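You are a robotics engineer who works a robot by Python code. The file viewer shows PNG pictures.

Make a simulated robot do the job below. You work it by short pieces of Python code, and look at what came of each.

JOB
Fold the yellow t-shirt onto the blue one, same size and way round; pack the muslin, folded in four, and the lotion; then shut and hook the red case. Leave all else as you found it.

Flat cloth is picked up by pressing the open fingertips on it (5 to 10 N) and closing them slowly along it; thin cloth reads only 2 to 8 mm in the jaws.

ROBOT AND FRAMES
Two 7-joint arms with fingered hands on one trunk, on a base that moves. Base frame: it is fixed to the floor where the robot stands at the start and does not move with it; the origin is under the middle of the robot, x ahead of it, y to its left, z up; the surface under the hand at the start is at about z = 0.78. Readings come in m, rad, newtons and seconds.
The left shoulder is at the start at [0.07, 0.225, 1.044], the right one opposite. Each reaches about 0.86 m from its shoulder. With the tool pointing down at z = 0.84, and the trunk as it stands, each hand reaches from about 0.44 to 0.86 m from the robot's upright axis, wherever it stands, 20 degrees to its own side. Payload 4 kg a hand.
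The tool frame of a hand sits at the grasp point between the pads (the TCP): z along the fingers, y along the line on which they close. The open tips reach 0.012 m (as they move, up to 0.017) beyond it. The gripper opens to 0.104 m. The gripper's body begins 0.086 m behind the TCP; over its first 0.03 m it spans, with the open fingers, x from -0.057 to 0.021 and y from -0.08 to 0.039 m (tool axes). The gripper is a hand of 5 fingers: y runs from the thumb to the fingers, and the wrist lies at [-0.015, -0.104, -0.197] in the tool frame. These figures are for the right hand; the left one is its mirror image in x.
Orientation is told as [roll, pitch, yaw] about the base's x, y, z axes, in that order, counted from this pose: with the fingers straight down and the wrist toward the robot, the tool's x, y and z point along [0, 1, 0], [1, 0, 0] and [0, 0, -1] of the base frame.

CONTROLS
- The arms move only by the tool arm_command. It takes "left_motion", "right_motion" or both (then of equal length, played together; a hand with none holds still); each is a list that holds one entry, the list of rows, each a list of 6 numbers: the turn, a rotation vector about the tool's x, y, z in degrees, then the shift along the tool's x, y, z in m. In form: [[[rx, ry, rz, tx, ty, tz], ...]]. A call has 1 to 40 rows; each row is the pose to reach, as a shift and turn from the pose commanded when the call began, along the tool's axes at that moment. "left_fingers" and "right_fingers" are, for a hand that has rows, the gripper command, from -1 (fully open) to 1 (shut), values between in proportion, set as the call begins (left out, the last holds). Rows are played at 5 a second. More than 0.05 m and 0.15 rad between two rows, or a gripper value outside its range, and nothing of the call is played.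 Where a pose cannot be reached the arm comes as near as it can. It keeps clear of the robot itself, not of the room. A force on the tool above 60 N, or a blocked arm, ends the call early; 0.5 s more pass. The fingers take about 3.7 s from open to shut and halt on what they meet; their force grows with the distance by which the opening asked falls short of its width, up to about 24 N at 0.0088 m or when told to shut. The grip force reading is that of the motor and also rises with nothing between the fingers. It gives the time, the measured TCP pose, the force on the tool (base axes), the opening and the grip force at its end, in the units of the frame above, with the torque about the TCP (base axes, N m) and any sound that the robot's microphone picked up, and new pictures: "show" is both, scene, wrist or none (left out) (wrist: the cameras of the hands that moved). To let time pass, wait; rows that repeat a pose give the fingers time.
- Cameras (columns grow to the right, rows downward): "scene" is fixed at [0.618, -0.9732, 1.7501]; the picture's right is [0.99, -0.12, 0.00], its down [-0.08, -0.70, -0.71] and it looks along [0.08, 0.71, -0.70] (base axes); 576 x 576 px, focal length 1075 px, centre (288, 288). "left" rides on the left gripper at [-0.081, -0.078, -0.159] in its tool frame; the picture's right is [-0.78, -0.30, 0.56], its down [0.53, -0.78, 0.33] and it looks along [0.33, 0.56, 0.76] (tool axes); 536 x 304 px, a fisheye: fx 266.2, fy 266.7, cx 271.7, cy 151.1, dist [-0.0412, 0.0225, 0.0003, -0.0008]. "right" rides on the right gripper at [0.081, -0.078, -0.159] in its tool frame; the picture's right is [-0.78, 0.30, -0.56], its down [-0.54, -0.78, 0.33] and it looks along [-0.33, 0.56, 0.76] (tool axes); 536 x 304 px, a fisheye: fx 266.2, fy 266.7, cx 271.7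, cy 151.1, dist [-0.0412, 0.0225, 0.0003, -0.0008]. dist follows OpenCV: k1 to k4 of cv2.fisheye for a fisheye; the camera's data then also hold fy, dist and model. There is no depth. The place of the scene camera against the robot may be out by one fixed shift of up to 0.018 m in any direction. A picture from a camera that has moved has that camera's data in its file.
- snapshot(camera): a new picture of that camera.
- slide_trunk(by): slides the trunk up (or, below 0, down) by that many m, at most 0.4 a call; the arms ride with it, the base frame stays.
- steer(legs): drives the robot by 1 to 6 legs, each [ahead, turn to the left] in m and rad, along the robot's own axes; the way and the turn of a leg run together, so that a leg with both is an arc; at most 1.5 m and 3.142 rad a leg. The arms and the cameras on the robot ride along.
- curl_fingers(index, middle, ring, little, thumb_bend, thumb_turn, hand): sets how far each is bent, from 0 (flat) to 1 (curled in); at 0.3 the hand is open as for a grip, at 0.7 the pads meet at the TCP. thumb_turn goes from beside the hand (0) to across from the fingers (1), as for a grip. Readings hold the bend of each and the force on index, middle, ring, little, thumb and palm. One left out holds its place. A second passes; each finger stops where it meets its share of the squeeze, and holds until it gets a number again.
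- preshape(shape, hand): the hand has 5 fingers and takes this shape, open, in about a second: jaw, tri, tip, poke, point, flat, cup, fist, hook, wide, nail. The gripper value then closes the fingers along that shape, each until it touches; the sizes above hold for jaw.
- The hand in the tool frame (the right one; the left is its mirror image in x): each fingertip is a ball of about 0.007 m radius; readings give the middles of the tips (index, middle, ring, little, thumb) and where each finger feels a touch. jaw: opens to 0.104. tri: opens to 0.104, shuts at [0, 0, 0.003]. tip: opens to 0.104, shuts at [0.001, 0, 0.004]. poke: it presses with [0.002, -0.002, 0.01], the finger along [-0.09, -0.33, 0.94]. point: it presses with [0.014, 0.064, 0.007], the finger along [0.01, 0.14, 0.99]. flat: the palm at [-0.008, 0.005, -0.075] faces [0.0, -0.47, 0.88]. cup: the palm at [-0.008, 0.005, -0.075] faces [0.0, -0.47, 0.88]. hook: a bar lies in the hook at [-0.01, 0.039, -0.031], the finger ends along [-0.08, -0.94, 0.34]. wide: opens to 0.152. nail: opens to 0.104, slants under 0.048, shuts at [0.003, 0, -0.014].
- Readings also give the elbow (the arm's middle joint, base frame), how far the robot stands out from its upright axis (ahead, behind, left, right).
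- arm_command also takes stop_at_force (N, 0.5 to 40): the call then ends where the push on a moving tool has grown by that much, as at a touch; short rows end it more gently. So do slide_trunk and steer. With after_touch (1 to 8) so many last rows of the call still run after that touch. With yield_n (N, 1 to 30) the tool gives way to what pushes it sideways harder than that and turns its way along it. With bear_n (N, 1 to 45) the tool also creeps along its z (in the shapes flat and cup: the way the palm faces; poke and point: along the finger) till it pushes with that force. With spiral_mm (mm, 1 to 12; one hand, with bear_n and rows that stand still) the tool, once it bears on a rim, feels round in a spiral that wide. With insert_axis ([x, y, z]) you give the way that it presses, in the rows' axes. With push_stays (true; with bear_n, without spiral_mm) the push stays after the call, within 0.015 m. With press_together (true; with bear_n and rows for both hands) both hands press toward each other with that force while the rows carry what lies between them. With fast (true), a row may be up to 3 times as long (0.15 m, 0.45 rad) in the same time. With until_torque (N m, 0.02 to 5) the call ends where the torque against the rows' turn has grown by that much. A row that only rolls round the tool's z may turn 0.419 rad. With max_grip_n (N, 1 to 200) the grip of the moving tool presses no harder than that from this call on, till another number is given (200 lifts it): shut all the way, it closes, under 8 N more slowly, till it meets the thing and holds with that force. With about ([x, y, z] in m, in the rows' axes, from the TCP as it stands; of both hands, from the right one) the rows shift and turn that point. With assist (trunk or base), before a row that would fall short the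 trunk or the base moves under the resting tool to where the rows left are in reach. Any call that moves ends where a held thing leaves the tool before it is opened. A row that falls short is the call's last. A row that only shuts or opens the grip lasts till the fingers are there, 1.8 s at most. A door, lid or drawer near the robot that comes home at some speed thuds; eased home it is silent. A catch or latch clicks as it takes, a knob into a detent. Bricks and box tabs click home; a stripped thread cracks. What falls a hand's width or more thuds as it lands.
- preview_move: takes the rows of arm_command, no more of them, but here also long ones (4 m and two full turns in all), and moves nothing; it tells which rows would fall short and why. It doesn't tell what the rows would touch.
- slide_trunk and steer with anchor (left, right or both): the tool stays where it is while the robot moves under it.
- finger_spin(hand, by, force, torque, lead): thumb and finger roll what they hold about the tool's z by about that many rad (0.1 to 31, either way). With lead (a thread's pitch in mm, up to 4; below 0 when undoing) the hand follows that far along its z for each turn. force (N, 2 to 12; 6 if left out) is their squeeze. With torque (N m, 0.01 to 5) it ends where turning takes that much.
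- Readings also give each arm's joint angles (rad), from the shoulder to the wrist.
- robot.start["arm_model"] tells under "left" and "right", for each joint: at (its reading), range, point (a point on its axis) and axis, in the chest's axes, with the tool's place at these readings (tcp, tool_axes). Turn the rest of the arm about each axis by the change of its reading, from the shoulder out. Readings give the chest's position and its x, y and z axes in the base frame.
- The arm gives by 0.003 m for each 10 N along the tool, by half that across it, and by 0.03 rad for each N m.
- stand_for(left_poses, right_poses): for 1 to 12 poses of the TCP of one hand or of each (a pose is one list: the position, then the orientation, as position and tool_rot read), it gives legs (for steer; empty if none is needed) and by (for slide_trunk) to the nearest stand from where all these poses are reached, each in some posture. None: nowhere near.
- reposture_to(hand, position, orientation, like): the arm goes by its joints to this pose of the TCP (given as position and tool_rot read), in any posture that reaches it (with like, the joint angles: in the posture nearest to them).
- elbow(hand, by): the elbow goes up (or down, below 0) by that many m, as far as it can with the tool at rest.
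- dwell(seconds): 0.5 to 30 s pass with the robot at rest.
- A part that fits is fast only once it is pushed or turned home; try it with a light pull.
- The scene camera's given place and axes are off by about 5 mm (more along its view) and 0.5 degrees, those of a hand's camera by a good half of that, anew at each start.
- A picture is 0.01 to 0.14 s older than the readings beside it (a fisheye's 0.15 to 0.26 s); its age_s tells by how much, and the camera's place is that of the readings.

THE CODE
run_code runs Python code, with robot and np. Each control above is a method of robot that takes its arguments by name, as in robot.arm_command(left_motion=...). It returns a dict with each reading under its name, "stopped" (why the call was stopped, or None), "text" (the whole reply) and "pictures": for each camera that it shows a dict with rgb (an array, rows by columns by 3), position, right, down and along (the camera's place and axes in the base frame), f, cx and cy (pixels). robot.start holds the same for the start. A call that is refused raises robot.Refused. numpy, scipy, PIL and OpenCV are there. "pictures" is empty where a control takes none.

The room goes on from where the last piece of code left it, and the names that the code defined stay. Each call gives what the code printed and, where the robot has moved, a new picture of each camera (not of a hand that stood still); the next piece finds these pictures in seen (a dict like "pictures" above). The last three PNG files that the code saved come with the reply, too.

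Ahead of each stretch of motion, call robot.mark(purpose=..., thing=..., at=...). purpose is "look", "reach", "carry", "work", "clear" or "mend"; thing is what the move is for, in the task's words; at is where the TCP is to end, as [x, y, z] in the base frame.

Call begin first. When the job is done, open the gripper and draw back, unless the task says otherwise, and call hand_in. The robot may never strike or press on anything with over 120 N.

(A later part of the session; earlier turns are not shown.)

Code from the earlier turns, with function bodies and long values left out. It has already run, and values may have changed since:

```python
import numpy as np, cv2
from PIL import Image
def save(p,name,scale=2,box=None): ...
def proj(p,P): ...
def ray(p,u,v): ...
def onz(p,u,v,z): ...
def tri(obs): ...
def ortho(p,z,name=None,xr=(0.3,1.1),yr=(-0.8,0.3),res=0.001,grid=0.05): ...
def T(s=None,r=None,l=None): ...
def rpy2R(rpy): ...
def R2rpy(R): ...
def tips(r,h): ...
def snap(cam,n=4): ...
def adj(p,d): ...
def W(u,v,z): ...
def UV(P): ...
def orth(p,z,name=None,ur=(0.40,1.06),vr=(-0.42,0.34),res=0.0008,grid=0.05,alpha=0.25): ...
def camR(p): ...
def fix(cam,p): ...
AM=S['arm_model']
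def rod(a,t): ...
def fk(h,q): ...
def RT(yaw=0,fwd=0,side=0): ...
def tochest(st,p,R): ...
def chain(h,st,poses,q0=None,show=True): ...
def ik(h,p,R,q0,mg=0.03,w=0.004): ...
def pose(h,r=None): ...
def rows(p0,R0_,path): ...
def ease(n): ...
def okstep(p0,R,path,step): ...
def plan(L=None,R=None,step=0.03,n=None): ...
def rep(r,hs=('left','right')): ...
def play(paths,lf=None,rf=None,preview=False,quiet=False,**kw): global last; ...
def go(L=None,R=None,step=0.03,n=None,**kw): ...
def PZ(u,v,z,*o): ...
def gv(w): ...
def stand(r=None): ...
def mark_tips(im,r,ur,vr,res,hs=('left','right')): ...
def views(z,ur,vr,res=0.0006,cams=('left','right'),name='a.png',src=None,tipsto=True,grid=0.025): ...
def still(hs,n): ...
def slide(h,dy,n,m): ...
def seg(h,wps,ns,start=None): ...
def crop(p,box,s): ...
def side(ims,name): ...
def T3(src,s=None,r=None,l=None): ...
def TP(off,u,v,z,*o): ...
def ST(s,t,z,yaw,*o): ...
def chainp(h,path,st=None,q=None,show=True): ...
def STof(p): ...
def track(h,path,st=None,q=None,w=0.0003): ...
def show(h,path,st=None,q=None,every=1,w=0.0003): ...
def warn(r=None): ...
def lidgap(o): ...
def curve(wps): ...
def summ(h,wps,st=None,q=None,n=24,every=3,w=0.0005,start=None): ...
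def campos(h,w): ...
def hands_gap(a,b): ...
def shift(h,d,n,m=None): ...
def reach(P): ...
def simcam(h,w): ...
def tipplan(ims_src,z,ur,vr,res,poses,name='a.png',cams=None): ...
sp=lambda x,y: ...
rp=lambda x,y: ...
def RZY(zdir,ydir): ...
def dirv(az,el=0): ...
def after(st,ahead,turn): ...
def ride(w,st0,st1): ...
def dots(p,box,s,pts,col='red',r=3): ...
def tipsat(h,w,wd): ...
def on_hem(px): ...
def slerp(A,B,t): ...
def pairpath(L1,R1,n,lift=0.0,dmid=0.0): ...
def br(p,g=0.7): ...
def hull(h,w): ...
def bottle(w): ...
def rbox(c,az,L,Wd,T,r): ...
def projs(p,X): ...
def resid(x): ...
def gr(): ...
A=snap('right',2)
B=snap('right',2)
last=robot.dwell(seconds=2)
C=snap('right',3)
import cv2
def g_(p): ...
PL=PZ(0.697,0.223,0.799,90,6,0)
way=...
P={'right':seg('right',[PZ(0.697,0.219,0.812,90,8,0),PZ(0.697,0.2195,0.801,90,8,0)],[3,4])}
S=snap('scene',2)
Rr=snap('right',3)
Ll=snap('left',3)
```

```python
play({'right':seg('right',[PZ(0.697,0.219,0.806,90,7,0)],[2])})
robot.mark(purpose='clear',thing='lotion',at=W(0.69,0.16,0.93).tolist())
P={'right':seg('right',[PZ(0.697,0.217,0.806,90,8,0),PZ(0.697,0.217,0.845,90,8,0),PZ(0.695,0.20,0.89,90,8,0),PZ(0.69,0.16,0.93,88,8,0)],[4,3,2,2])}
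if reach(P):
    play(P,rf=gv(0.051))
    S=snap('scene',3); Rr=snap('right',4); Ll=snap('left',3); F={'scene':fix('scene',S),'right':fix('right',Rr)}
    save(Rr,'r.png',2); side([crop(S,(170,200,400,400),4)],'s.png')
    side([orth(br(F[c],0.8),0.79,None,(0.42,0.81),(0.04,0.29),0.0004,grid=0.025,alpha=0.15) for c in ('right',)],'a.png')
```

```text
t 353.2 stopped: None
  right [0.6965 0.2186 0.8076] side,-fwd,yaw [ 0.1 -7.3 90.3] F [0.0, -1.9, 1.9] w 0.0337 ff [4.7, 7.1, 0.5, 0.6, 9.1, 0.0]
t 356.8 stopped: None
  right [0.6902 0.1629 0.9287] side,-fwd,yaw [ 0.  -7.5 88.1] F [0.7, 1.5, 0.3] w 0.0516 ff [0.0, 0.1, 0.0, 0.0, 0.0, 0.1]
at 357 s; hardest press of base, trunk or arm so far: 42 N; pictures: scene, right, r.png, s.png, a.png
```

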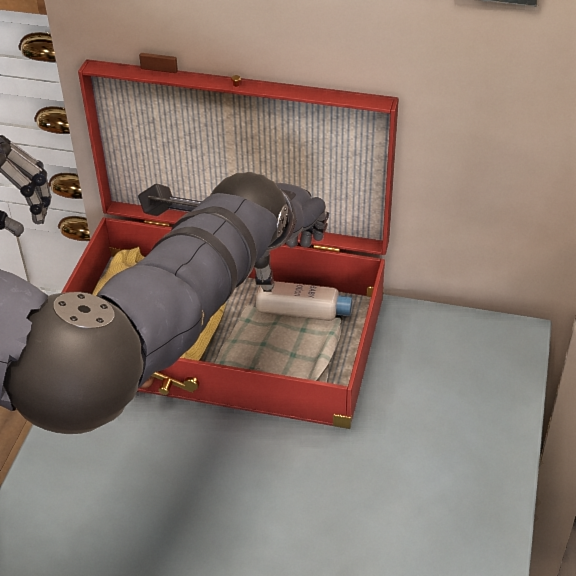

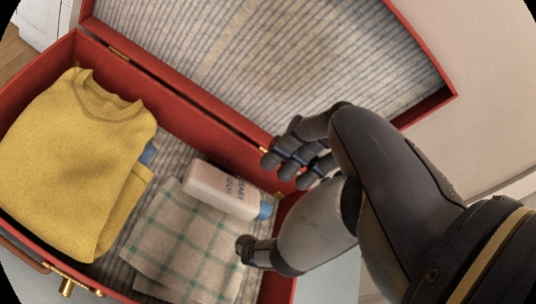

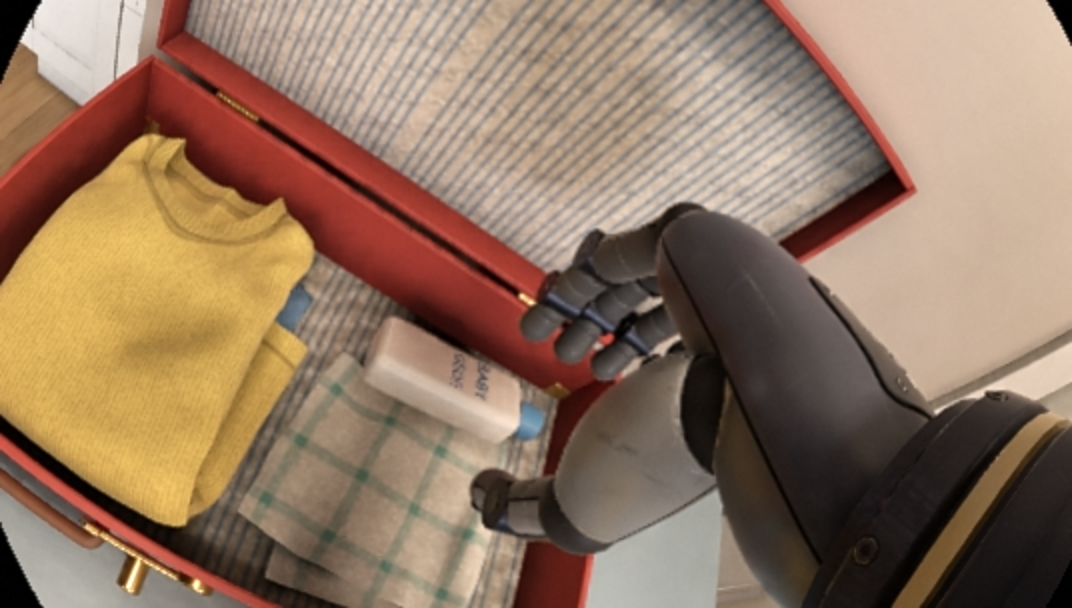

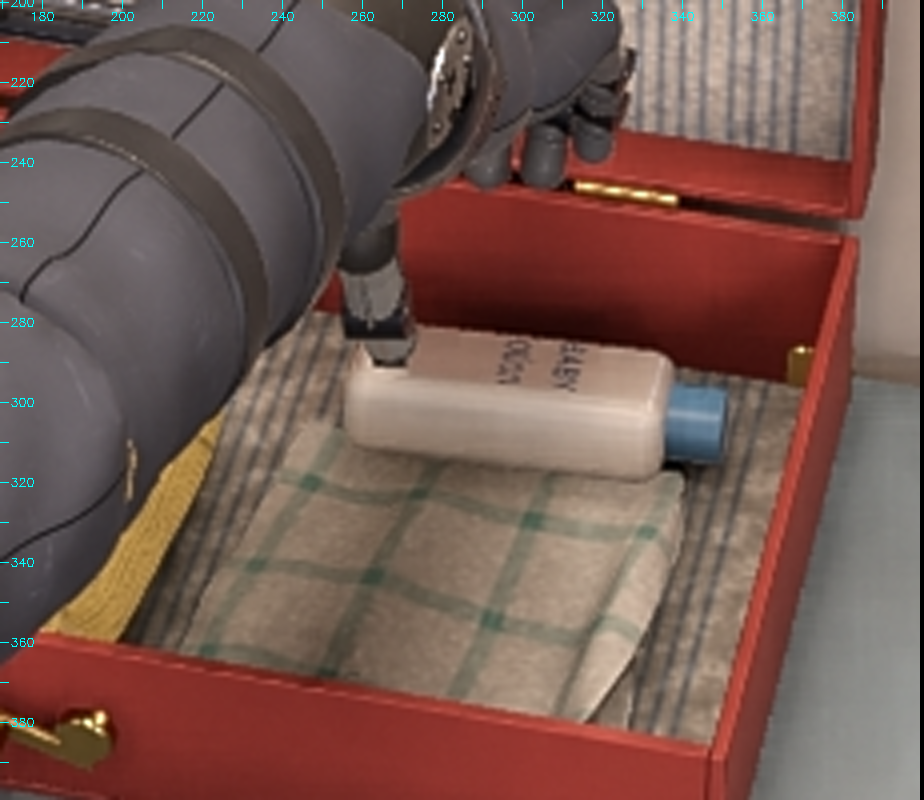

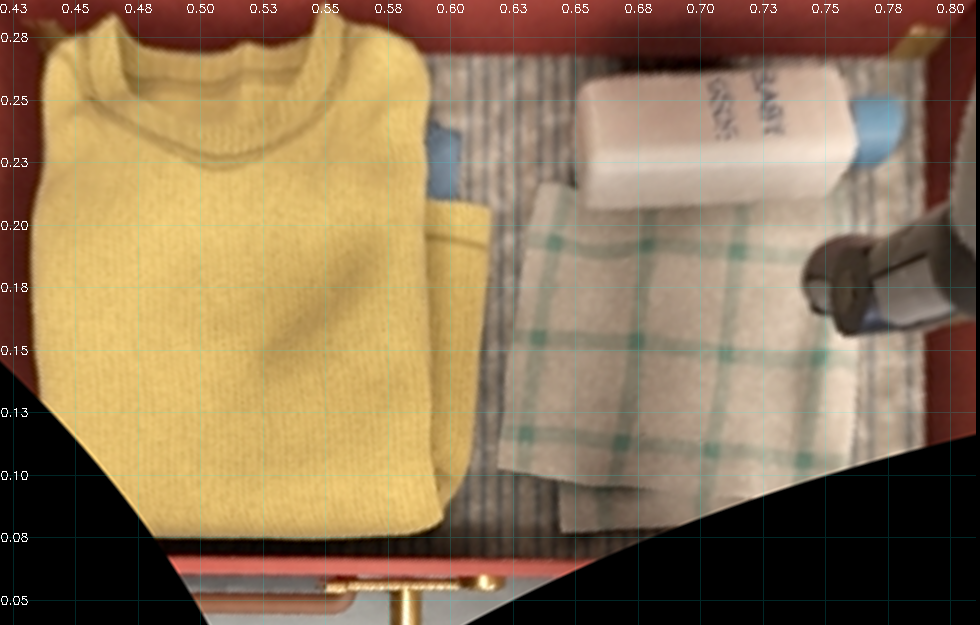

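```python
S=snap('scene',8); Ll=snap('left',8); Rr=snap('right',4); F={'scene':fix('scene',S),'right':fix('right',Rr),'left':fix('left',Ll)}
side([crop(S,(70,40,260,110),6)],'s.png'); side([crop(br(Ll),(100,10,270,140),6)],'l.png'); save(Ll,'a.png',2)
```

```text
at 357 s; hardest press of base, trunk or arm so far: 42 N; pictures: s.png, l.png, a.png
```

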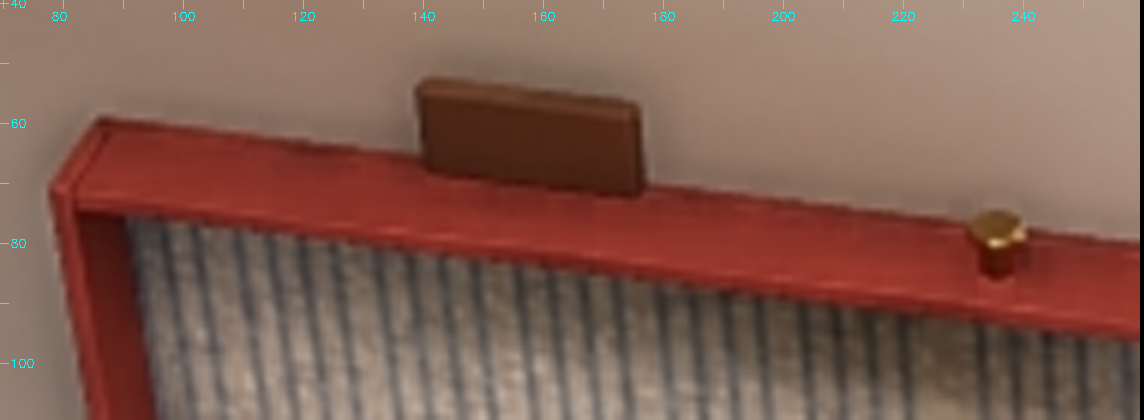

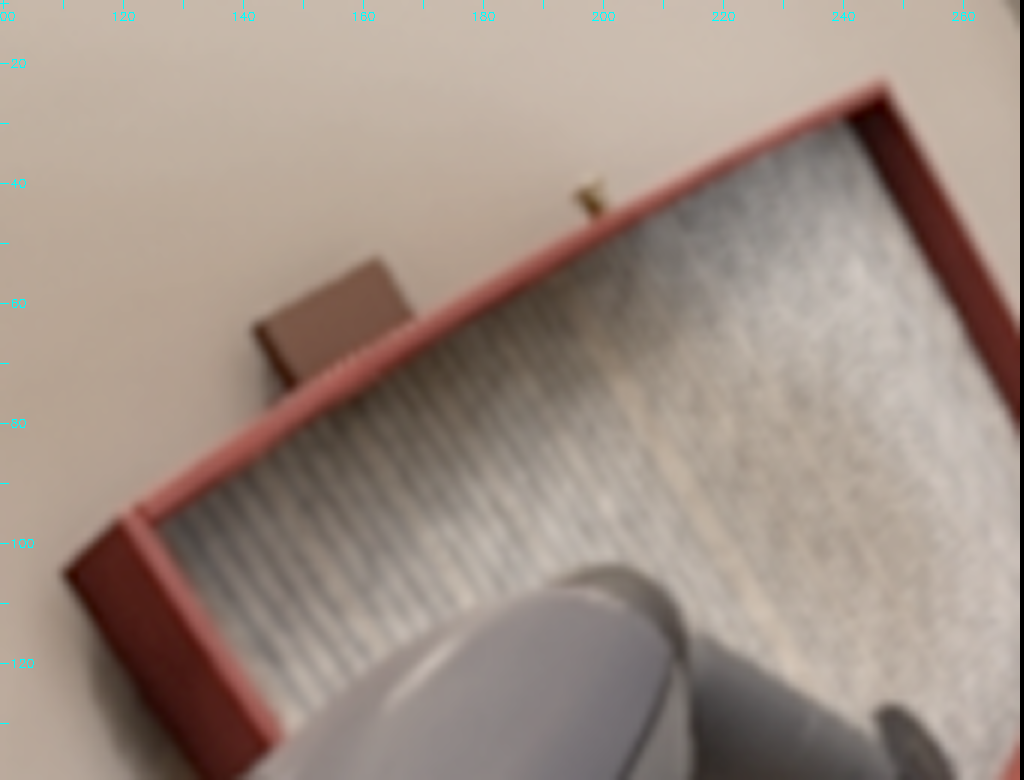

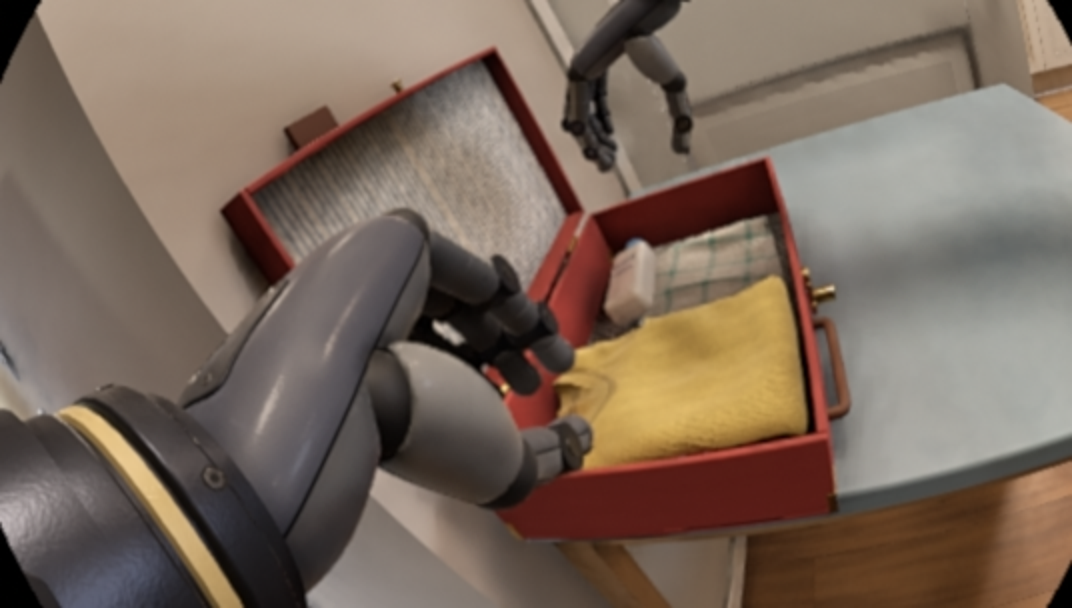

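```python
pts={'tab near top':((139,54.5),None,(142.5,63)),'tab far top':((175.5,58.5),None,(162,52)),'lid near rim':((77.7,70.5),None,(120.5,93.5)),'lid near back':((86,58.5),None,(109.5,104.5)),
'lid far rim':((394.5,110),(457,95),(246.8,22)),'peg top':((235.2,77),None,(197,41.3)),'hinge far':((384,257),None,(294.5,107.5)),'rim far front':((351.5,387),None,(383.5,78)),'rim near front':((38.5,335.5),None,(414,217))}
for k,(s_,r_,l_) in pts.items():
    X,res=T3(F,s=s_,r=r_,l=l_); print(k,X.round(4),res)
for k,px in {'tab near base':(140,67.7),'tab far base':(176,72),'peg base':(235,85)}.items(): print(k,UV(onz(F['scene'],*px,1.068)).round(4))
print('table back edge',[UV(onz(F['scene'],*px,0.78)).round(4) for px in ((390,294.5),(545,318.5))])
side([crop(S,(365,85,415,135),8),crop(S,(360,225,410,275),8),crop(S,(85,195,135,245),8)],'s.png')
```

```text
tab near top [0.5    0.302  1.0857] [0. 0.]
tab far top [0.5432 0.303  1.0862] [0.0005 0.0005]
lid near rim [0.4305 0.2813 1.0673] [0.0004 0.0004]
lid near back [0.4304 0.3087 1.0662] [0.0004 0.0004]
lid far rim [0.7995 0.284  1.0667] [0.0002 0.0015 0.0015]
peg top [0.6158 0.2946 1.0762] [0.0003 0.0003]
hinge far [0.8005 0.2811 0.847 ] [0.0013 0.0013]
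rim far front [0.8001 0.0662 0.848 ] [0.0003 0.0003]
rim near front [0.4322 0.0645 0.8473] [0.0009 0.0009]
tab near base [0.4993 0.3018 1.068 ]
tab far base [0.5427 0.3022 1.068 ]
peg base [0.616  0.2913 1.068 ]
table back edge [array([0.8114, 0.2867, 0.78  ]), array([1.0083, 0.2869, 0.78  ])]
at 357 s; hardest press of base, trunk or arm so far: 42 N; pictures: s.png
```

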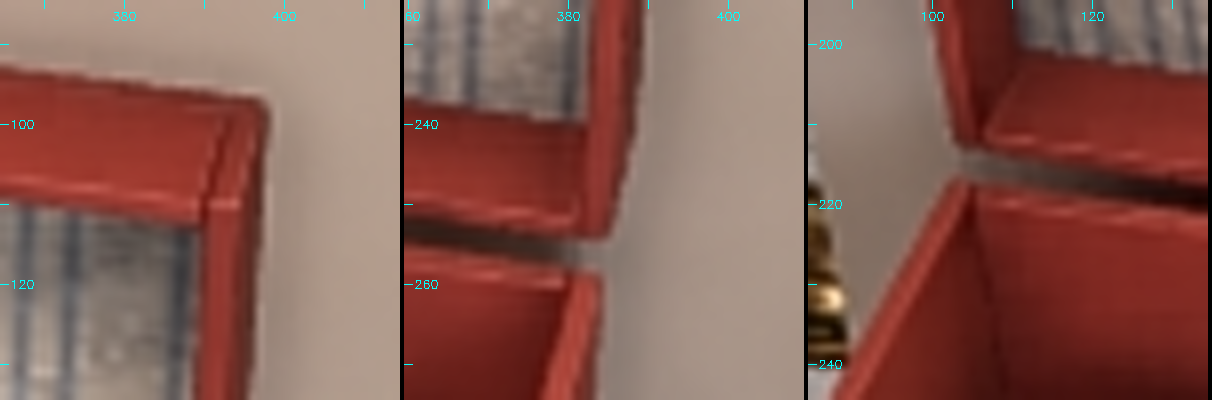

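```python
HV,HZ=0.283,0.849     # hinge
def lidpt(r,n,al,u):
    "point of the lid: r along it from the hinge, n toward its outer face, at opening angle al"
    a=np.radians(al); return np.array([u,HV-r*np.cos(a)+n*np.sin(a),HZ+r*np.sin(a)+n*np.cos(a)])
wd=0.014; oT=(0.0,-(wd/2+0.008),0.003); RT_=0.218+0.007; NT=0.019-0.007
def lidpose(al,fwd,yaw,dr=0,dn=0,u=0.518): return TP(oT,*lidpt(RT_+dr,NT+dn,al,u),yaw,fwd,0)
als=np.linspace(90,0,10); fw=lambda al: np.interp(al,[0,60,90],[52,60,70])
s0=stand(); print(np.round(s0,3))
for ah,tn,zc in ((0,0,1.29),(-0.06,0,1.29),(-0.12,0,1.29),(-0.06,0,1.2),(-0.10,6,1.22)):
  for yaw in (90,75):
    st=(*after(s0,ah,tn)[:3],zc); wl_=ride(pose('left'),s0,st)
    pa=[lidpose(a,fw(a),yaw) for a in als]
    f,_=curve([ride(pose('right'),s0,st),PZ(0.56,0.20,1.07,yaw,50,0),pa[0]])
    T_=track('right',[f(t) for t in np.linspace(0,1,10)]+pa,st=st)
    print(np.round(st,2),yaw,'err %.3f'%max(o[0] for o in T_),'mg',[round(o[1],2) for o in T_[1::3]],'q6',[round(o[2][5],2) for o in T_[1::3]],'gap %.3f'%min(hands_gap(wl_,w) for w in pa),'left umax %.3f'%hull('left',wl_)[:,0].max(),'el',T_[-1][4].round(2),T_[-1][2].round(2))
```

```text
[ 0.141 -0.112 40.512  1.288]
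[ 0.14 -0.11 40.51  1.29] 90 err 0.000 mg [np.float64(0.78), np.float64(0.47), np.float64(0.51), np.float64(0.74), np.float64(0.41), np.float64(0.44), np.float64(0.72)] q6 [np.float64(-0.41), np.float64(-0.31), np.float64(-0.13), np.float64(0.09), np.float64(-0.04), np.float64(0.21), np.float64(0.44)] gap 0.035 left umax 0.422 el [ 0.48 -0.42  1.06] [-0.11  0.84 -0.74  1.79  0.21  0.44  0.3 ]
[ 0.14 -0.11 40.51  1.29] 75 err 0.000 mg [np.float64(0.75), np.float64(0.38), np.float64(0.39), np.float64(0.52), np.float64(0.32), np.float64(0.34), np.float64(0.63)] q6 [np.float64(-0.45), np.float64(-0.54), np.float64(-0.43), np.float64(-0.08), np.float64(-0.28), np.float64(0.01), np.float64(0.31)] gap 0.004 left umax 0.422 el [ 0.34 -0.41  1.01] [-0.45  0.43 -0.29  1.88 -0.49  0.31  0.71]
[ 0.09 -0.15 40.51  1.29] 90 err 0.000 mg [np.float64(0.84), np.float64(0.65), np.float64(0.72), np.float64(0.79), np.float64(0.6), np.float64(0.59), np.float64(0.85)] q6 [np.float64(-0.4), np.float64(-0.23), np.float64(-0.04), np.float64(0.21), np.float64(0.03), np.float64(0.25), np.float64(0.48)] gap 0.060 left umax 0.377 el [ 0.5  -0.42  1.07] [ 0.23  0.87 -1.04  1.66  0.52  0.48  0.17]
[ 0.09 -0.15 40.51  1.29] 75 err 0.000 mg [np.float64(0.81), np.float64(0.55), np.float64(0.59), np.float64(0.48), np.float64(0.49), np.float64(0.48), np.float64(0.74)] q6 [np.float64(-0.43), np.float64(-0.46), np.float64(-0.35), np.float64(-0.02), np.float64(-0.24), np.float64(-0.02), np.float64(0.25)] gap 0.032 left umax 0.377 el [ 0.36 -0.42  1.  ] [-0.23  0.5  -0.41  1.77 -0.24  0.25  0.58]
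[ 0.05 -0.19 40.51  1.29] 90 err 0.000 mg [np.float64(0.9), np.float64(0.84), np.float64(0.98), np.float64(0.8), np.float64(0.82), np.float64(0.78), np.float64(0.94)] q6 [np.float64(-0.4), np.float64(-0.12), np.float64(0.24), np.float64(0.52), np.float64(0.31), np.float64(0.48), np.float64(0.66)] gap 0.101 left umax 0.331 el [ 0.52 -0.39  1.12] [ 0.74  0.84 -1.62  1.49  0.99  0.66 -0.02]
[ 0.05 -0.19 40.51  1.29] 75 err 0.000 mg [np.float64(0.87), np.float64(0.73), np.float64(0.81), np.float64(0.46), np.float64(0.68), np.float64(0.64), np.float64(0.89)] q6 [np.float64(-0.42), np.float64(-0.39), np.float64(-0.26), np.float64(0.07), np.float64(-0.18), np.float64(-0.01), np.float64(0.23)] gap 0.071 left umax 0.331 el [ 0.36 -0.43  1.  ] [-0.01  0.54 -0.54  1.62  0.01  0.23  0.44]
[ 0.09 -0.15 40.51  1.2 ] 90 err 0.000 mg [np.float64(0.81), np.float64(0.57), np.float64(0.58), np.float64(0.77), np.float64(0.44), np.float64(0.37), np.float64(0.56)] q6 [np.float64(-0.44), np.float64(-0.32), np.float64(-0.24), np.float64(-0.05), np.float64(-0.2), np.float64(0.01), np.float64(0.24)] gap 0.122 left umax 0.377 el [ 0.5  -0.45  1.  ] [ 0.13  0.96 -0.8   1.95  0.41  0.24  0.33]
[ 0.09 -0.15 40.51  1.2 ] 75 err 0.000 mg [np.float64(0.78), np.float64(0.47), np.float64(0.45), np.float64(0.62), np.float64(0.32), np.float64(0.25), np.float64(0.45)] q6 [np.float64(-0.47), np.float64(-0.55), np.float64(-0.59), np.float64(-0.32), np.float64(-0.53), np.float64(-0.31), np.float64(-0.01)] gap 0.104 left umax 0.377 el [ 0.39 -0.45  0.94] [-0.21  0.65 -0.42  2.07 -0.47 -0.01  0.95]
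[ 0.07 -0.18 46.51  1.22] 90 err 0.000 mg [np.float64(0.84), np.float64(0.66), np.float64(0.67), np.float64(0.85), np.float64(0.53), np.float64(0.47), np.float64(0.67)] q6 [np.float64(-0.43), np.float64(-0.26), np.float64(-0.14), np.float64(0.05), np.float64(-0.12), np.float64(0.09), np.float64(0.32)] gap 0.148 left umax 0.321 el [ 0.5  -0.44  1.03] [ 0.1   0.97 -0.75  1.85  0.52  0.32  0.25]
[ 0.07 -0.18 46.51  1.22] 75 err 0.000 mg [np.float64(0.82), np.float64(0.56), np.float64(0.53), np.float64(0.63), np.float64(0.41), np.float64(0.34), np.float64(0.55)] q6 [np.float64(-0.45), np.float64(-0.49), np.float64(-0.49), np.float64(-0.22), np.float64(-0.44), np.float64(-0.23), np.float64(0.05)] gap 0.119 left umax 0.321 el [ 0.38 -0.44  0.95] [-0.24  0.6  -0.3   1.97 -0.4   0.05  0.86]
at 357 s; hardest press of base, trunk or arm so far: 42 N; pictures: none, as the robot has not moved
```

```python
s=robot.snapshot(camera='scene')
print(s.keys())
```

```text
dict_keys(['stopped', 'text', 'taken', 'pictures'])
at 357 s; hardest press of base, trunk or arm so far: 42 N; pictures: none, as the robot has not moved
```

```python
S=snap('scene',4); Lp=snap('left',3); Rp=snap('right',3)
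save(S,'s.png',2); save(Lp,'l.png',2); save(Rp,'r.png',2)
rep(last); print(stand()); print(wd,oT,RT_,NT,HV,HZ)
print(last['text'])
```

```text
t 356.8 stopped: None
  left [0.3938 0.1568 0.94  ] side,-fwd,yaw [-14.  -30.   23.1] F [-1.3, 1.3, -0.4] w 0.0178 ff [0.0, 0.0, 0.0, 0.0, 0.0, 0.1]
  right [0.6902 0.1629 0.9287] side,-fwd,yaw [ 0.  -7.5 88.1] F [0.7, 1.5, 0.3] w 0.0516 ff [0.0, 0.1, 0.0, 0.0, 0.0, 0.1]
(np.float64(0.1406), np.float64(-0.1121), np.float64(40.51188906568347), 1.2878)
0.014 (0.0, -0.015, 0.003) 0.225 0.012 0.283 0.849
clock: 356.8
left_position: [0.4237, 0.0127, 0.94]
left_tool_rot: [-0.244, -0.524, 0.054]
left_contact_force: [-1.3, 1.3, -0.4]
left_moment: [0.04, -0.19, -0.28]
left_grip_width: 0.0178
left_grip_force: 0.0
left_shape: jaw
left_bend: [0.64, 0.64, 0.64, 0.64, 0.63, 1.0]
left_finger forces: [0.0, 0.0, 0.0, 0.0, 0.0, 0.1]
left_fingertips: [[-0.0058, 0.0156, 0.0039], [0.011, 0.0154, 0.0042], [0.0275, 0.016, 0.0004], [0.0421, 0.0181, -0.0128], [-0.0006, -0.016, 0.0032]]
left_joint angles: [0.824, 0.827, -1.883, 2.347, 2.494, 1.159, -1.309]
left_elbow: [0.159, 0.357, 1.122]
right_position: [0.7043, -0.083, 0.9287]
right_tool_rot: [0.0, -0.131, 1.189]
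right_contact_force: [0.7, 1.5, 0.3]
right_moment: [-0.2, 0.11, -0.02]
right_grip_width: 0.0516
right_grip_force: 0.1
right_shape: jaw
right_bend: [0.5, 0.5, 0.5, 0.51, 0.5, 1.0]
right_finger forces: [0.0, 0.1, 0.0, 0.0, 0.0, 0.1]
right_fingertips: [[0.0061, 0.0333, 0.0045], [-0.0108, 0.033, 0.0041], [-0.0265, 0.0325, -0.0003], [-0.0422, 0.0352, -0.0123], [-0.0004, -0.0333, 0.0038]]
right_joint angles: [1.264, 0.798, -1.667, 1.543, 1.426, -0.476, -0.094]
right_elbow: [0.53, -0.468, 1.212]
right joints allow a turn about the tool's z of: [0.0, 0.0]
trunk travel left (down, up): [-0.783, 0.157]
robot x, y, heading: [0.0938, -0.1534, 0.358]
stands out: [0.66, 0.27, 0.53, 0.52]
chest position: [0.092, -0.1524, 1.2878]
chest axes: [[0.9381, 0.3464, -0.0008], [-0.3464, 0.9381, -0.0003], [0.0006, 0.0006, 1.0]]
hardest press of base, trunk or arm so far: 42 N
at 357 s; hardest press of base, trunk or arm so far: 42 N; pictures: s.png, l.png, r.png
```

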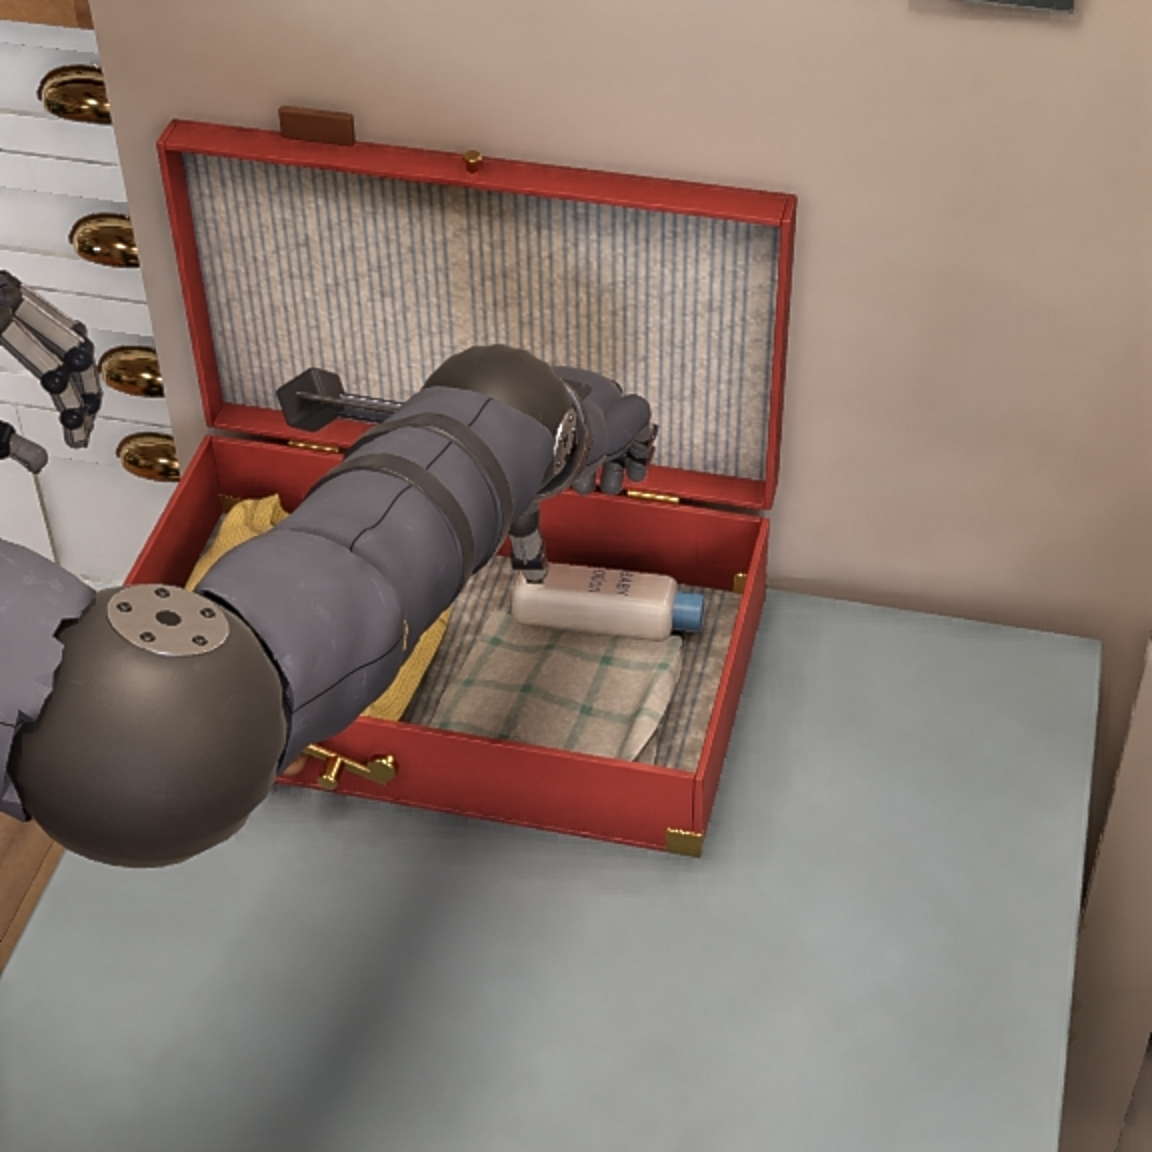

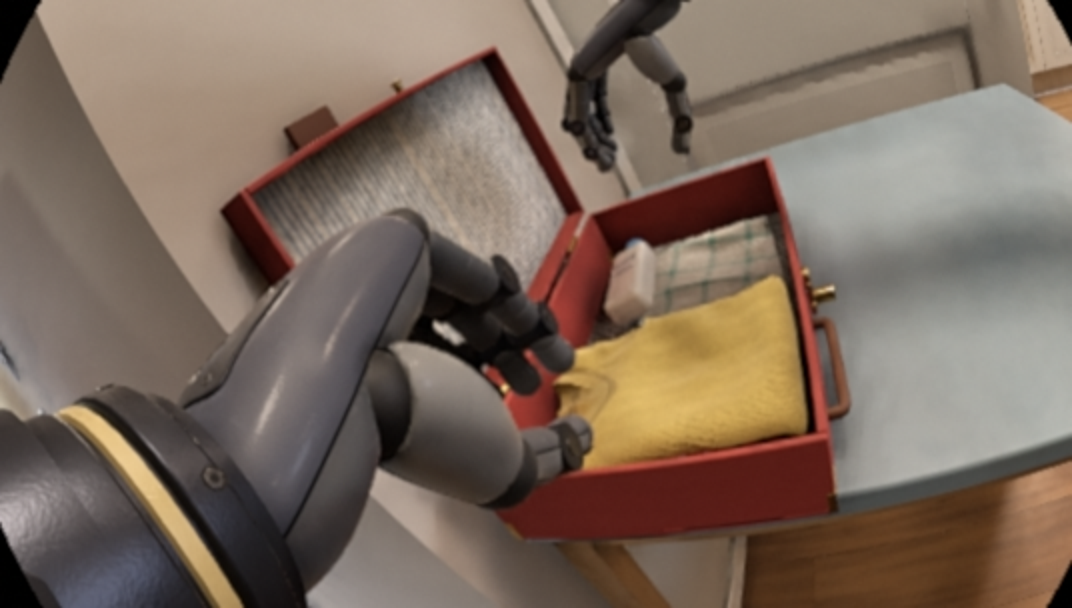

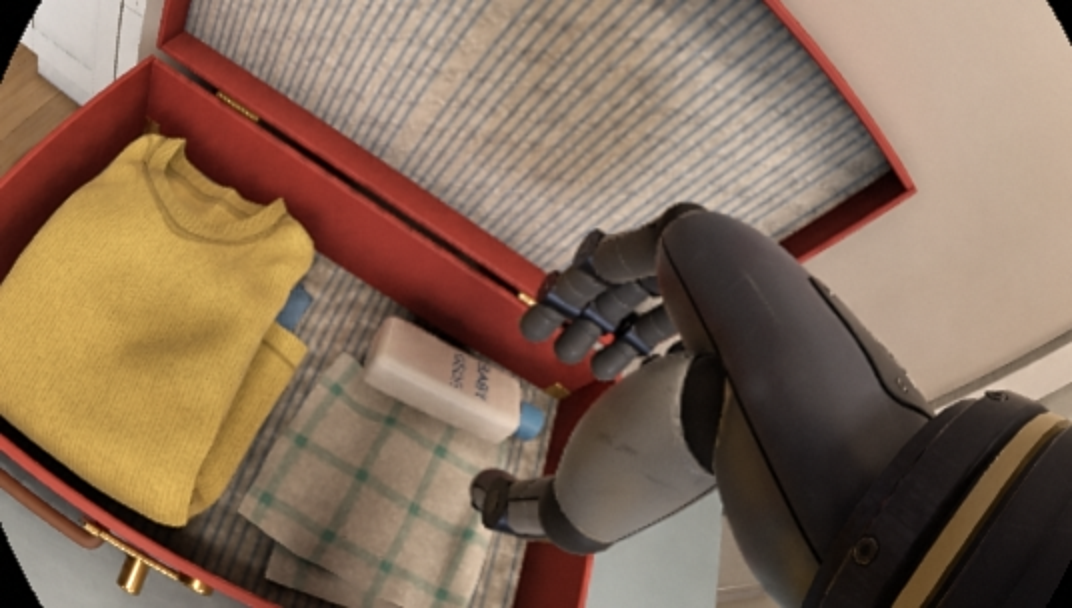

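```python
F={'scene':fix('scene',S),'left':fix('left',Lp),'right':fix('right',Rp)}
Image.fromarray(crop(S,(130,355,215,410),12)).save('a.png')
Image.fromarray(crop(Rp,(0,235,120,304),9)).save('b.png')
Image.fromarray(crop(Lp,(380,120,440,215),10)).save('c.png')
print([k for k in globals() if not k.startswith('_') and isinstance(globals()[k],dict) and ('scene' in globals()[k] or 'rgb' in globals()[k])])
```

```text
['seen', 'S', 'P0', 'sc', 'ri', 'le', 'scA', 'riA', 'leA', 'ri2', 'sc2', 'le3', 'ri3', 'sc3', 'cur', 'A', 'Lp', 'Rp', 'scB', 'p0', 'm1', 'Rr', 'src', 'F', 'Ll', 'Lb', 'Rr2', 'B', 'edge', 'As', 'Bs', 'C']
at 357 s; hardest press of base, trunk or arm so far: 42 N; pictures: a.png, b.png, c.png
```

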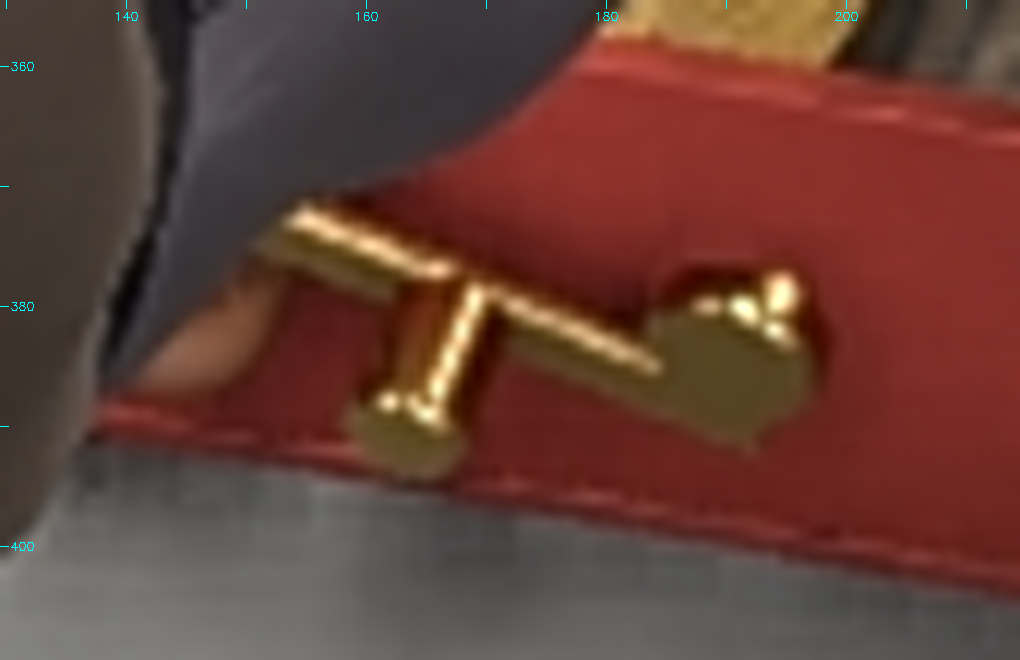

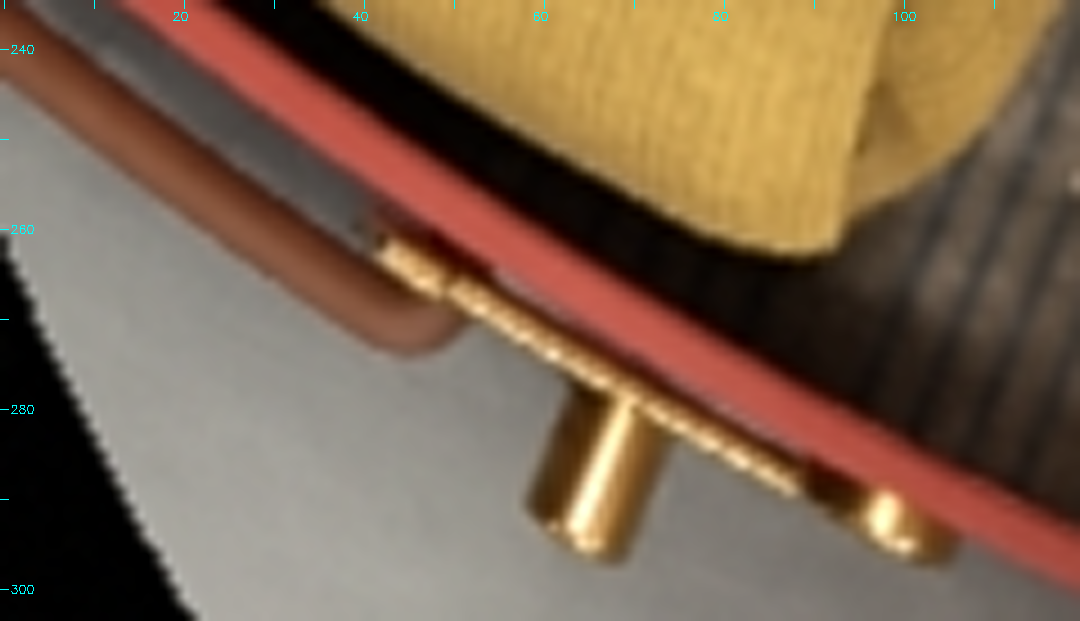

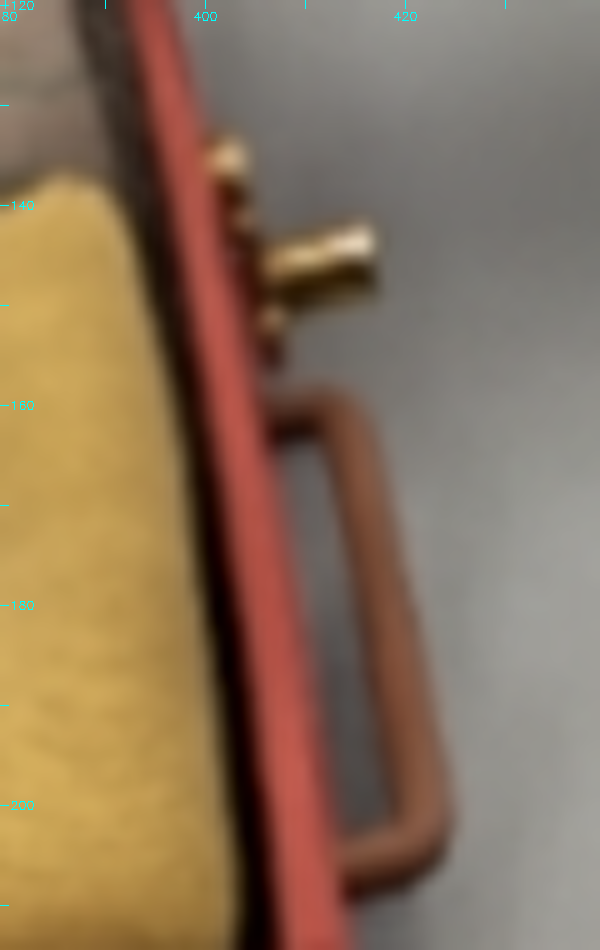

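```python
print('knob end',T3(F,s=(163.3,391),r=(63.5,293.5),l=(417,145)))
print('knob root',T3(F,s=(167.5,381),r=(68.5,280),l=(406.5,147.5)))
print('pivot face',T3(F,s=(190,385.3),r=(97.5,294),l=(404,137)))
print('handle corner',T3(F,r=(45,270.5),l=(413.5,161)))
print('hook tip',T3(F,r=(42.5,262),l=(406.5,155)))
def onv(p,x,y,v):
    d=UV(ray(p,x,y)); o=UV(p['position']); return o+d*(v-o[1])/d[1]
for n,q,v in (('pivot',(190,385.3),0.056),('knob end',(163.3,391),0.04),('bar',(153,375),0.057)): print(n,onv(F['scene'],*q,v))
print('peg',T3(F,s=(236.5,78),l=(198,42)))
print('tab corners',T3(F,s=(139.5,54),l=(142,65)),T3(F,s=(177,57.5),l=(165,52.5)))
```

```text
knob end (array([0.5864, 0.0418, 0.8158]), array([0.0018, 0.002 , 0.0017]))
knob root (array([0.5864, 0.0569, 0.8162]), array([0.0021, 0.0028, 0.003 ]))
pivot face (array([0.6145, 0.0573, 0.8158]), array([0.002 , 0.0014, 0.0027]))
handle corner (array([0.5602, 0.0523, 0.8115]), array([0.0017, 0.0017]))
hook tip (array([0.5577, 0.0597, 0.8265]), array([0.0025, 0.0025]))
pivot [0.61480807 0.056      0.81449886]
knob end [0.58798688 0.04       0.81585416]
bar [0.57059188 0.057      0.82021531]
peg (array([0.6172, 0.2948, 1.0746]), array([0.0005, 0.0005]))
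tab corners (array([0.4997, 0.3046, 1.0844]), array([0.0003, 0.0003])) (array([0.5458, 0.3029, 1.0853]), array([0.0019, 0.0019]))
at 357 s; hardest press of base, trunk or arm so far: 42 N; pictures: none, as the robot has not moved
```

```python
st0=stand(); st1=after(st0,-0.12,0); print(st1)
r1=ride(pose('right'),st0,st1); l1=ride(pose('left'),st0,st1); print(UV(r1[0]),UV(l1[0]))
print(AM['right']['rg'].round(2).tolist())
wd=0.014; oT=(0,-0.015,0.003)
start=lidpose(90,68,90,dr=0.008,dn=-0.002,u=0.521)
f,_=curve([r1,PZ(0.55,0.19,1.06,90,48),start]); q=show('right',[f(t) for t in np.linspace(0,1,9)],st1)
print('arc'); q=show('right',[lidpose(a,fw(a),90,u=0.521) for a in np.linspace(90,0,7)],st1,q)
oW=(0,-0.06,0.002)
for yaw in (90,70,55):
  for fwd in (50,58):
    print(yaw,fwd); show('right',[TP(oW,0.585,0.046,0.797,yaw,fwd,0),TP(oW,0.597,0.046,0.838,yaw,fwd,0)],st1,q)
```

```text
(np.float64(0.04936745760915004), np.float64(-0.1900526985350845), np.float64(40.51188906568347), 1.2878)
[0.599  0.0849 0.9287] [0.3026 0.0789 0.94  ]
[[-1.15, 2.97], [-0.4, 2.57], [-2.57, 2.57], [0.03, 2.51], [-2.86, 2.86], [-2.01, 2.01], [-3.0, 3.0]]
right err 0.000 mg 0.90 [ 1.26  0.8  -1.66  1.55  1.41 -0.48 -0.08] el [ 0.57 -0.34  1.21] wr [ 0.61 -0.04  1.11] lidgap 0.267
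right err 0.000 mg 0.88 [ 1.24  0.85 -1.62  1.63  1.37 -0.38 -0.05] el [ 0.57 -0.35  1.21] wr [ 0.6  -0.06  1.12] lidgap 0.278
right err 0.000 mg 0.83 [ 1.21  0.87 -1.56  1.68  1.32 -0.28 -0.01] el [ 0.57 -0.36  1.21] wr [ 0.59 -0.06  1.13] lidgap 0.282
right err 0.000 mg 0.81 [ 1.15  0.86 -1.48  1.7   1.24 -0.19  0.04] el [ 0.56 -0.36  1.2 ] wr [ 0.58 -0.06  1.13] lidgap 0.279
right err 0.000 mg 0.82 [ 1.05  0.82 -1.36  1.7   1.15 -0.12  0.05] el [ 0.56 -0.35  1.17] wr [ 0.58 -0.05  1.13] lidgap 0.268
right err 0.000 mg 0.85 [ 0.97  0.75 -1.27  1.67  1.11 -0.03  0.03] el [ 0.55 -0.34  1.15] wr [ 0.57 -0.03  1.12] lidgap 0.252
right err 0.000 mg 0.91 [ 0.93  0.66 -1.22  1.6   1.09  0.07 -0.01] el [ 0.54 -0.31  1.13] wr [ 0.56 -0.01  1.11] lidgap 0.227
right err 0.000 mg 0.95 [ 0.93  0.54 -1.22  1.49  1.05  0.2  -0.02] el [ 0.53 -0.28  1.12] wr [0.55 0.03 1.09] lidgap 0.192
right err 0.000 mg 0.81 [ 0.96  0.4  -1.26  1.33  1.    0.36  0.02] el [ 0.52 -0.23  1.11] wr [0.54 0.07 1.07] lidgap 0.148
arc
right err 0.000 mg 0.79 [ 0.95  0.39 -1.28  1.28  0.98  0.43  0.04] el [ 0.51 -0.23  1.11] wr [0.54 0.08 1.06] lidgap 0.146
right err 0.000 mg 0.96 [ 0.86  0.56 -1.2   1.53  1.03  0.28 -0.04] el [ 0.52 -0.29  1.1 ] wr [0.54 0.02 1.07] lidgap 0.205
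right err 0.000 mg 0.82 [ 0.78  0.71 -1.16  1.69  1.06  0.2  -0.07] el [ 0.52 -0.35  1.11] wr [ 0.54 -0.04  1.07] lidgap 0.259
right err 0.000 mg 0.76 [ 0.73  0.84 -1.22  1.75  1.02  0.28 -0.04] el [ 0.52 -0.39  1.12] wr [ 0.54 -0.08  1.05] lidgap 0.307
right err 0.000 mg 0.78 [ 0.69  0.91 -1.3   1.74  0.95  0.39  0.01] el [ 0.52 -0.41  1.12] wr [ 0.54 -0.12  1.01] lidgap 0.344
right err 0.000 mg 0.87 [ 0.65  0.91 -1.37  1.64  0.88  0.49  0.05] el [ 0.51 -0.42  1.12] wr [ 0.54 -0.15  0.96] lidgap 0.368
right err 0.000 mg 1.03 [ 0.62  0.84 -1.44  1.49  0.82  0.59  0.09] el [ 0.51 -0.4   1.1 ] wr [ 0.54 -0.15  0.91] lidgap 0.377
90 50
right err 0.000 mg 1.01 [ 0.76  0.72 -1.56  1.14  0.71  0.7   0.34] el [ 0.52 -0.35  1.1 ] wr [ 0.6  -0.14  0.89] lidgap 0.357
right err 0.000 mg 1.01 [ 0.82  0.8  -1.55  1.27  0.71  0.63  0.37] el [ 0.53 -0.37  1.12] wr [ 0.61 -0.14  0.93] lidgap 0.357
90 58
right err 0.000 mg 1.01 [ 0.7   0.68 -1.52  1.04  0.7   0.9   0.33] el [ 0.51 -0.35  1.08] wr [ 0.6  -0.15  0.86] lidgap 0.368
right err 0.000 mg 1.06 [ 0.75  0.77 -1.5   1.18  0.71  0.82  0.35] el [ 0.52 -0.37  1.11] wr [ 0.61 -0.15  0.91] lidgap 0.368
70 50
right err 0.000 mg 1.09 [ 0.44  0.69 -1.12  1.35  1.13  0.47 -0.28] el [ 0.47 -0.39  1.05] wr [ 0.54 -0.13  0.89] lidgap 0.351
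right err 0.000 mg 1.04 [ 0.44  0.75 -1.04  1.47  1.21  0.36 -0.36] el [ 0.47 -0.4   1.06] wr [ 0.55 -0.13  0.93] lidgap 0.351
70 58
right err 0.000 mg 1.08 [ 0.45  0.68 -1.2   1.27  1.05  0.69 -0.18] el [ 0.47 -0.38  1.05] wr [ 0.53 -0.14  0.86] lidgap 0.362
right err 0.000 mg 1.11 [ 0.46  0.75 -1.14  1.4   1.11  0.6  -0.23] el [ 0.48 -0.4   1.06] wr [ 0.55 -0.14  0.91] lidgap 0.362
55 50
right err 0.000 mg 1.07 [ 0.45  0.66 -1.21  1.43  1.74  0.68 -0.84] el [ 0.47 -0.38  1.05] wr [ 0.49 -0.11  0.89] lidgap 0.333
right err 0.000 mg 0.96 [ 0.48  0.73 -1.18  1.56  1.89  0.65 -0.97] el [ 0.48 -0.39  1.06] wr [ 0.51 -0.11  0.93] lidgap 0.333
55 58
right err 0.000 mg 1.00 [ 0.32  0.6  -1.04  1.36  1.38  0.72 -0.64] el [ 0.43 -0.38  1.02] wr [ 0.49 -0.12  0.86] lidgap 0.342
right err 0.000 mg 1.02 [ 0.32  0.66 -0.98  1.5   1.5   0.64 -0.75] el [ 0.44 -0.4   1.03] wr [ 0.5  -0.12  0.91] lidgap 0.342
at 357 s; hardest press of base, trunk or arm so far: 42 N; pictures: none, as the robot has not moved
```

```python
robot.mark(purpose='reach',thing='lid of the red case',at=lidpose(90,68,90,dr=0.008,dn=-0.002,u=0.521)[0].tolist())
last=robot.steer(legs=[[-0.12,0]])
rep(last); print(stand())
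```

```text
t 358.4 stopped: None
  left [0.3014 0.0775 0.941 ] side,-fwd,yaw [-14.  -30.2  23. ] F [0.2, 1.8, 0.2] w 0.0178 ff [0.0, 0.0, 0.0, 0.0, 0.0, 0.0]
  right [0.5979 0.0833 0.93  ] side,-fwd,yaw [-0.  -7.6 88.1] F [0.9, 0.6, -1.4] w 0.0516 ff [0.0, 0.1, 0.0, 0.1, 0.0, 0.0]
(np.float64(0.0494), np.float64(-0.1886), np.float64(40.16811438860497), 1.2878)
at 358 s; hardest press of base, trunk or arm so far: 42 N; pictures: scene, right, left
```

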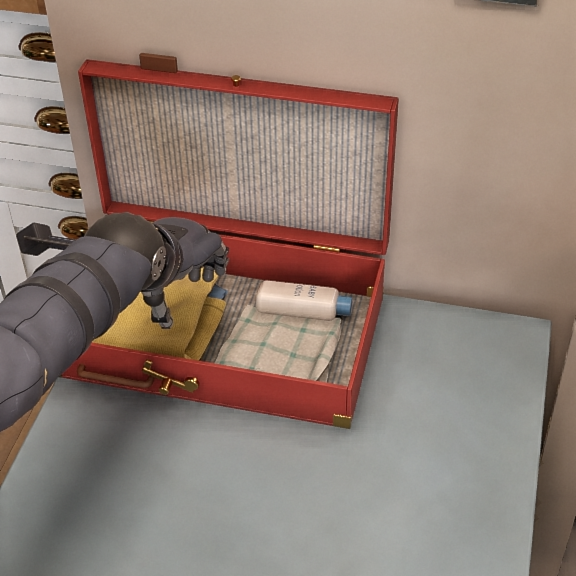

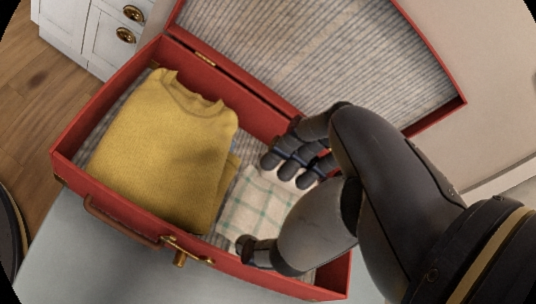

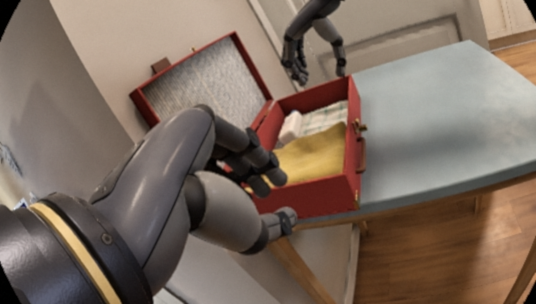

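```python
SH=snap('scene',4); FH={'scene':fix('scene',SH),'right':fix('right',snap('right',3)),'left':fix('left',snap('left',3))}
pre=lidpose(90,68,90,dr=0.009,dn=-0.028,u=0.522)
P=plan(R=[PZ(0.55,0.17,1.05,90,46),pre],step=0.03)
print(len(P['right']))
for w in P['right'][1::2]: print(UV(w[0]).round(3), hull('right',w)[:,1].max().round(3))
if reach(P):
    play(P,rf=gv(0.014)); gr()
    print(UV(tips(last,'right')))
```

```text
11
[0.588 0.092 0.957] 0.135
[0.573 0.116 0.997] 0.147
[0.555 0.156 1.038] 0.177
[0.539 0.204 1.071] 0.224
[0.526 0.253 1.092] 0.271
t 361.3 stopped: None
  right [0.5231 0.2707 1.0968] side,-fwd,yaw [ -0.3 -67.9  90.3] F [-2.1, -0.3, 0.8] w 0.0137 ff [0.1, 0.1, 0.1, 0.1, 0.0, 0.1]
[[0.0052, 0.0144, 0.0035], [-0.0109, 0.013, 0.0034], [-0.0278, 0.0151, 0.0], [-0.0418, 0.0169, -0.0116], [-0.0003, -0.0154, 0.0032]] 0.0 [0.1, 0.1, 0.1, 0.1, 0.0, 0.1] [-2.1, -0.3, 0.8] []
[[0.5178 0.2794 1.1088]
 [0.5339 0.2788 1.1076]
 [0.5508 0.2764 1.1108]
 [0.5648 0.2664 1.1169]
 [0.5234 0.2679 1.0813]]
at 361 s; hardest press of base, trunk or arm so far: 42 N; pictures: scene, right
```

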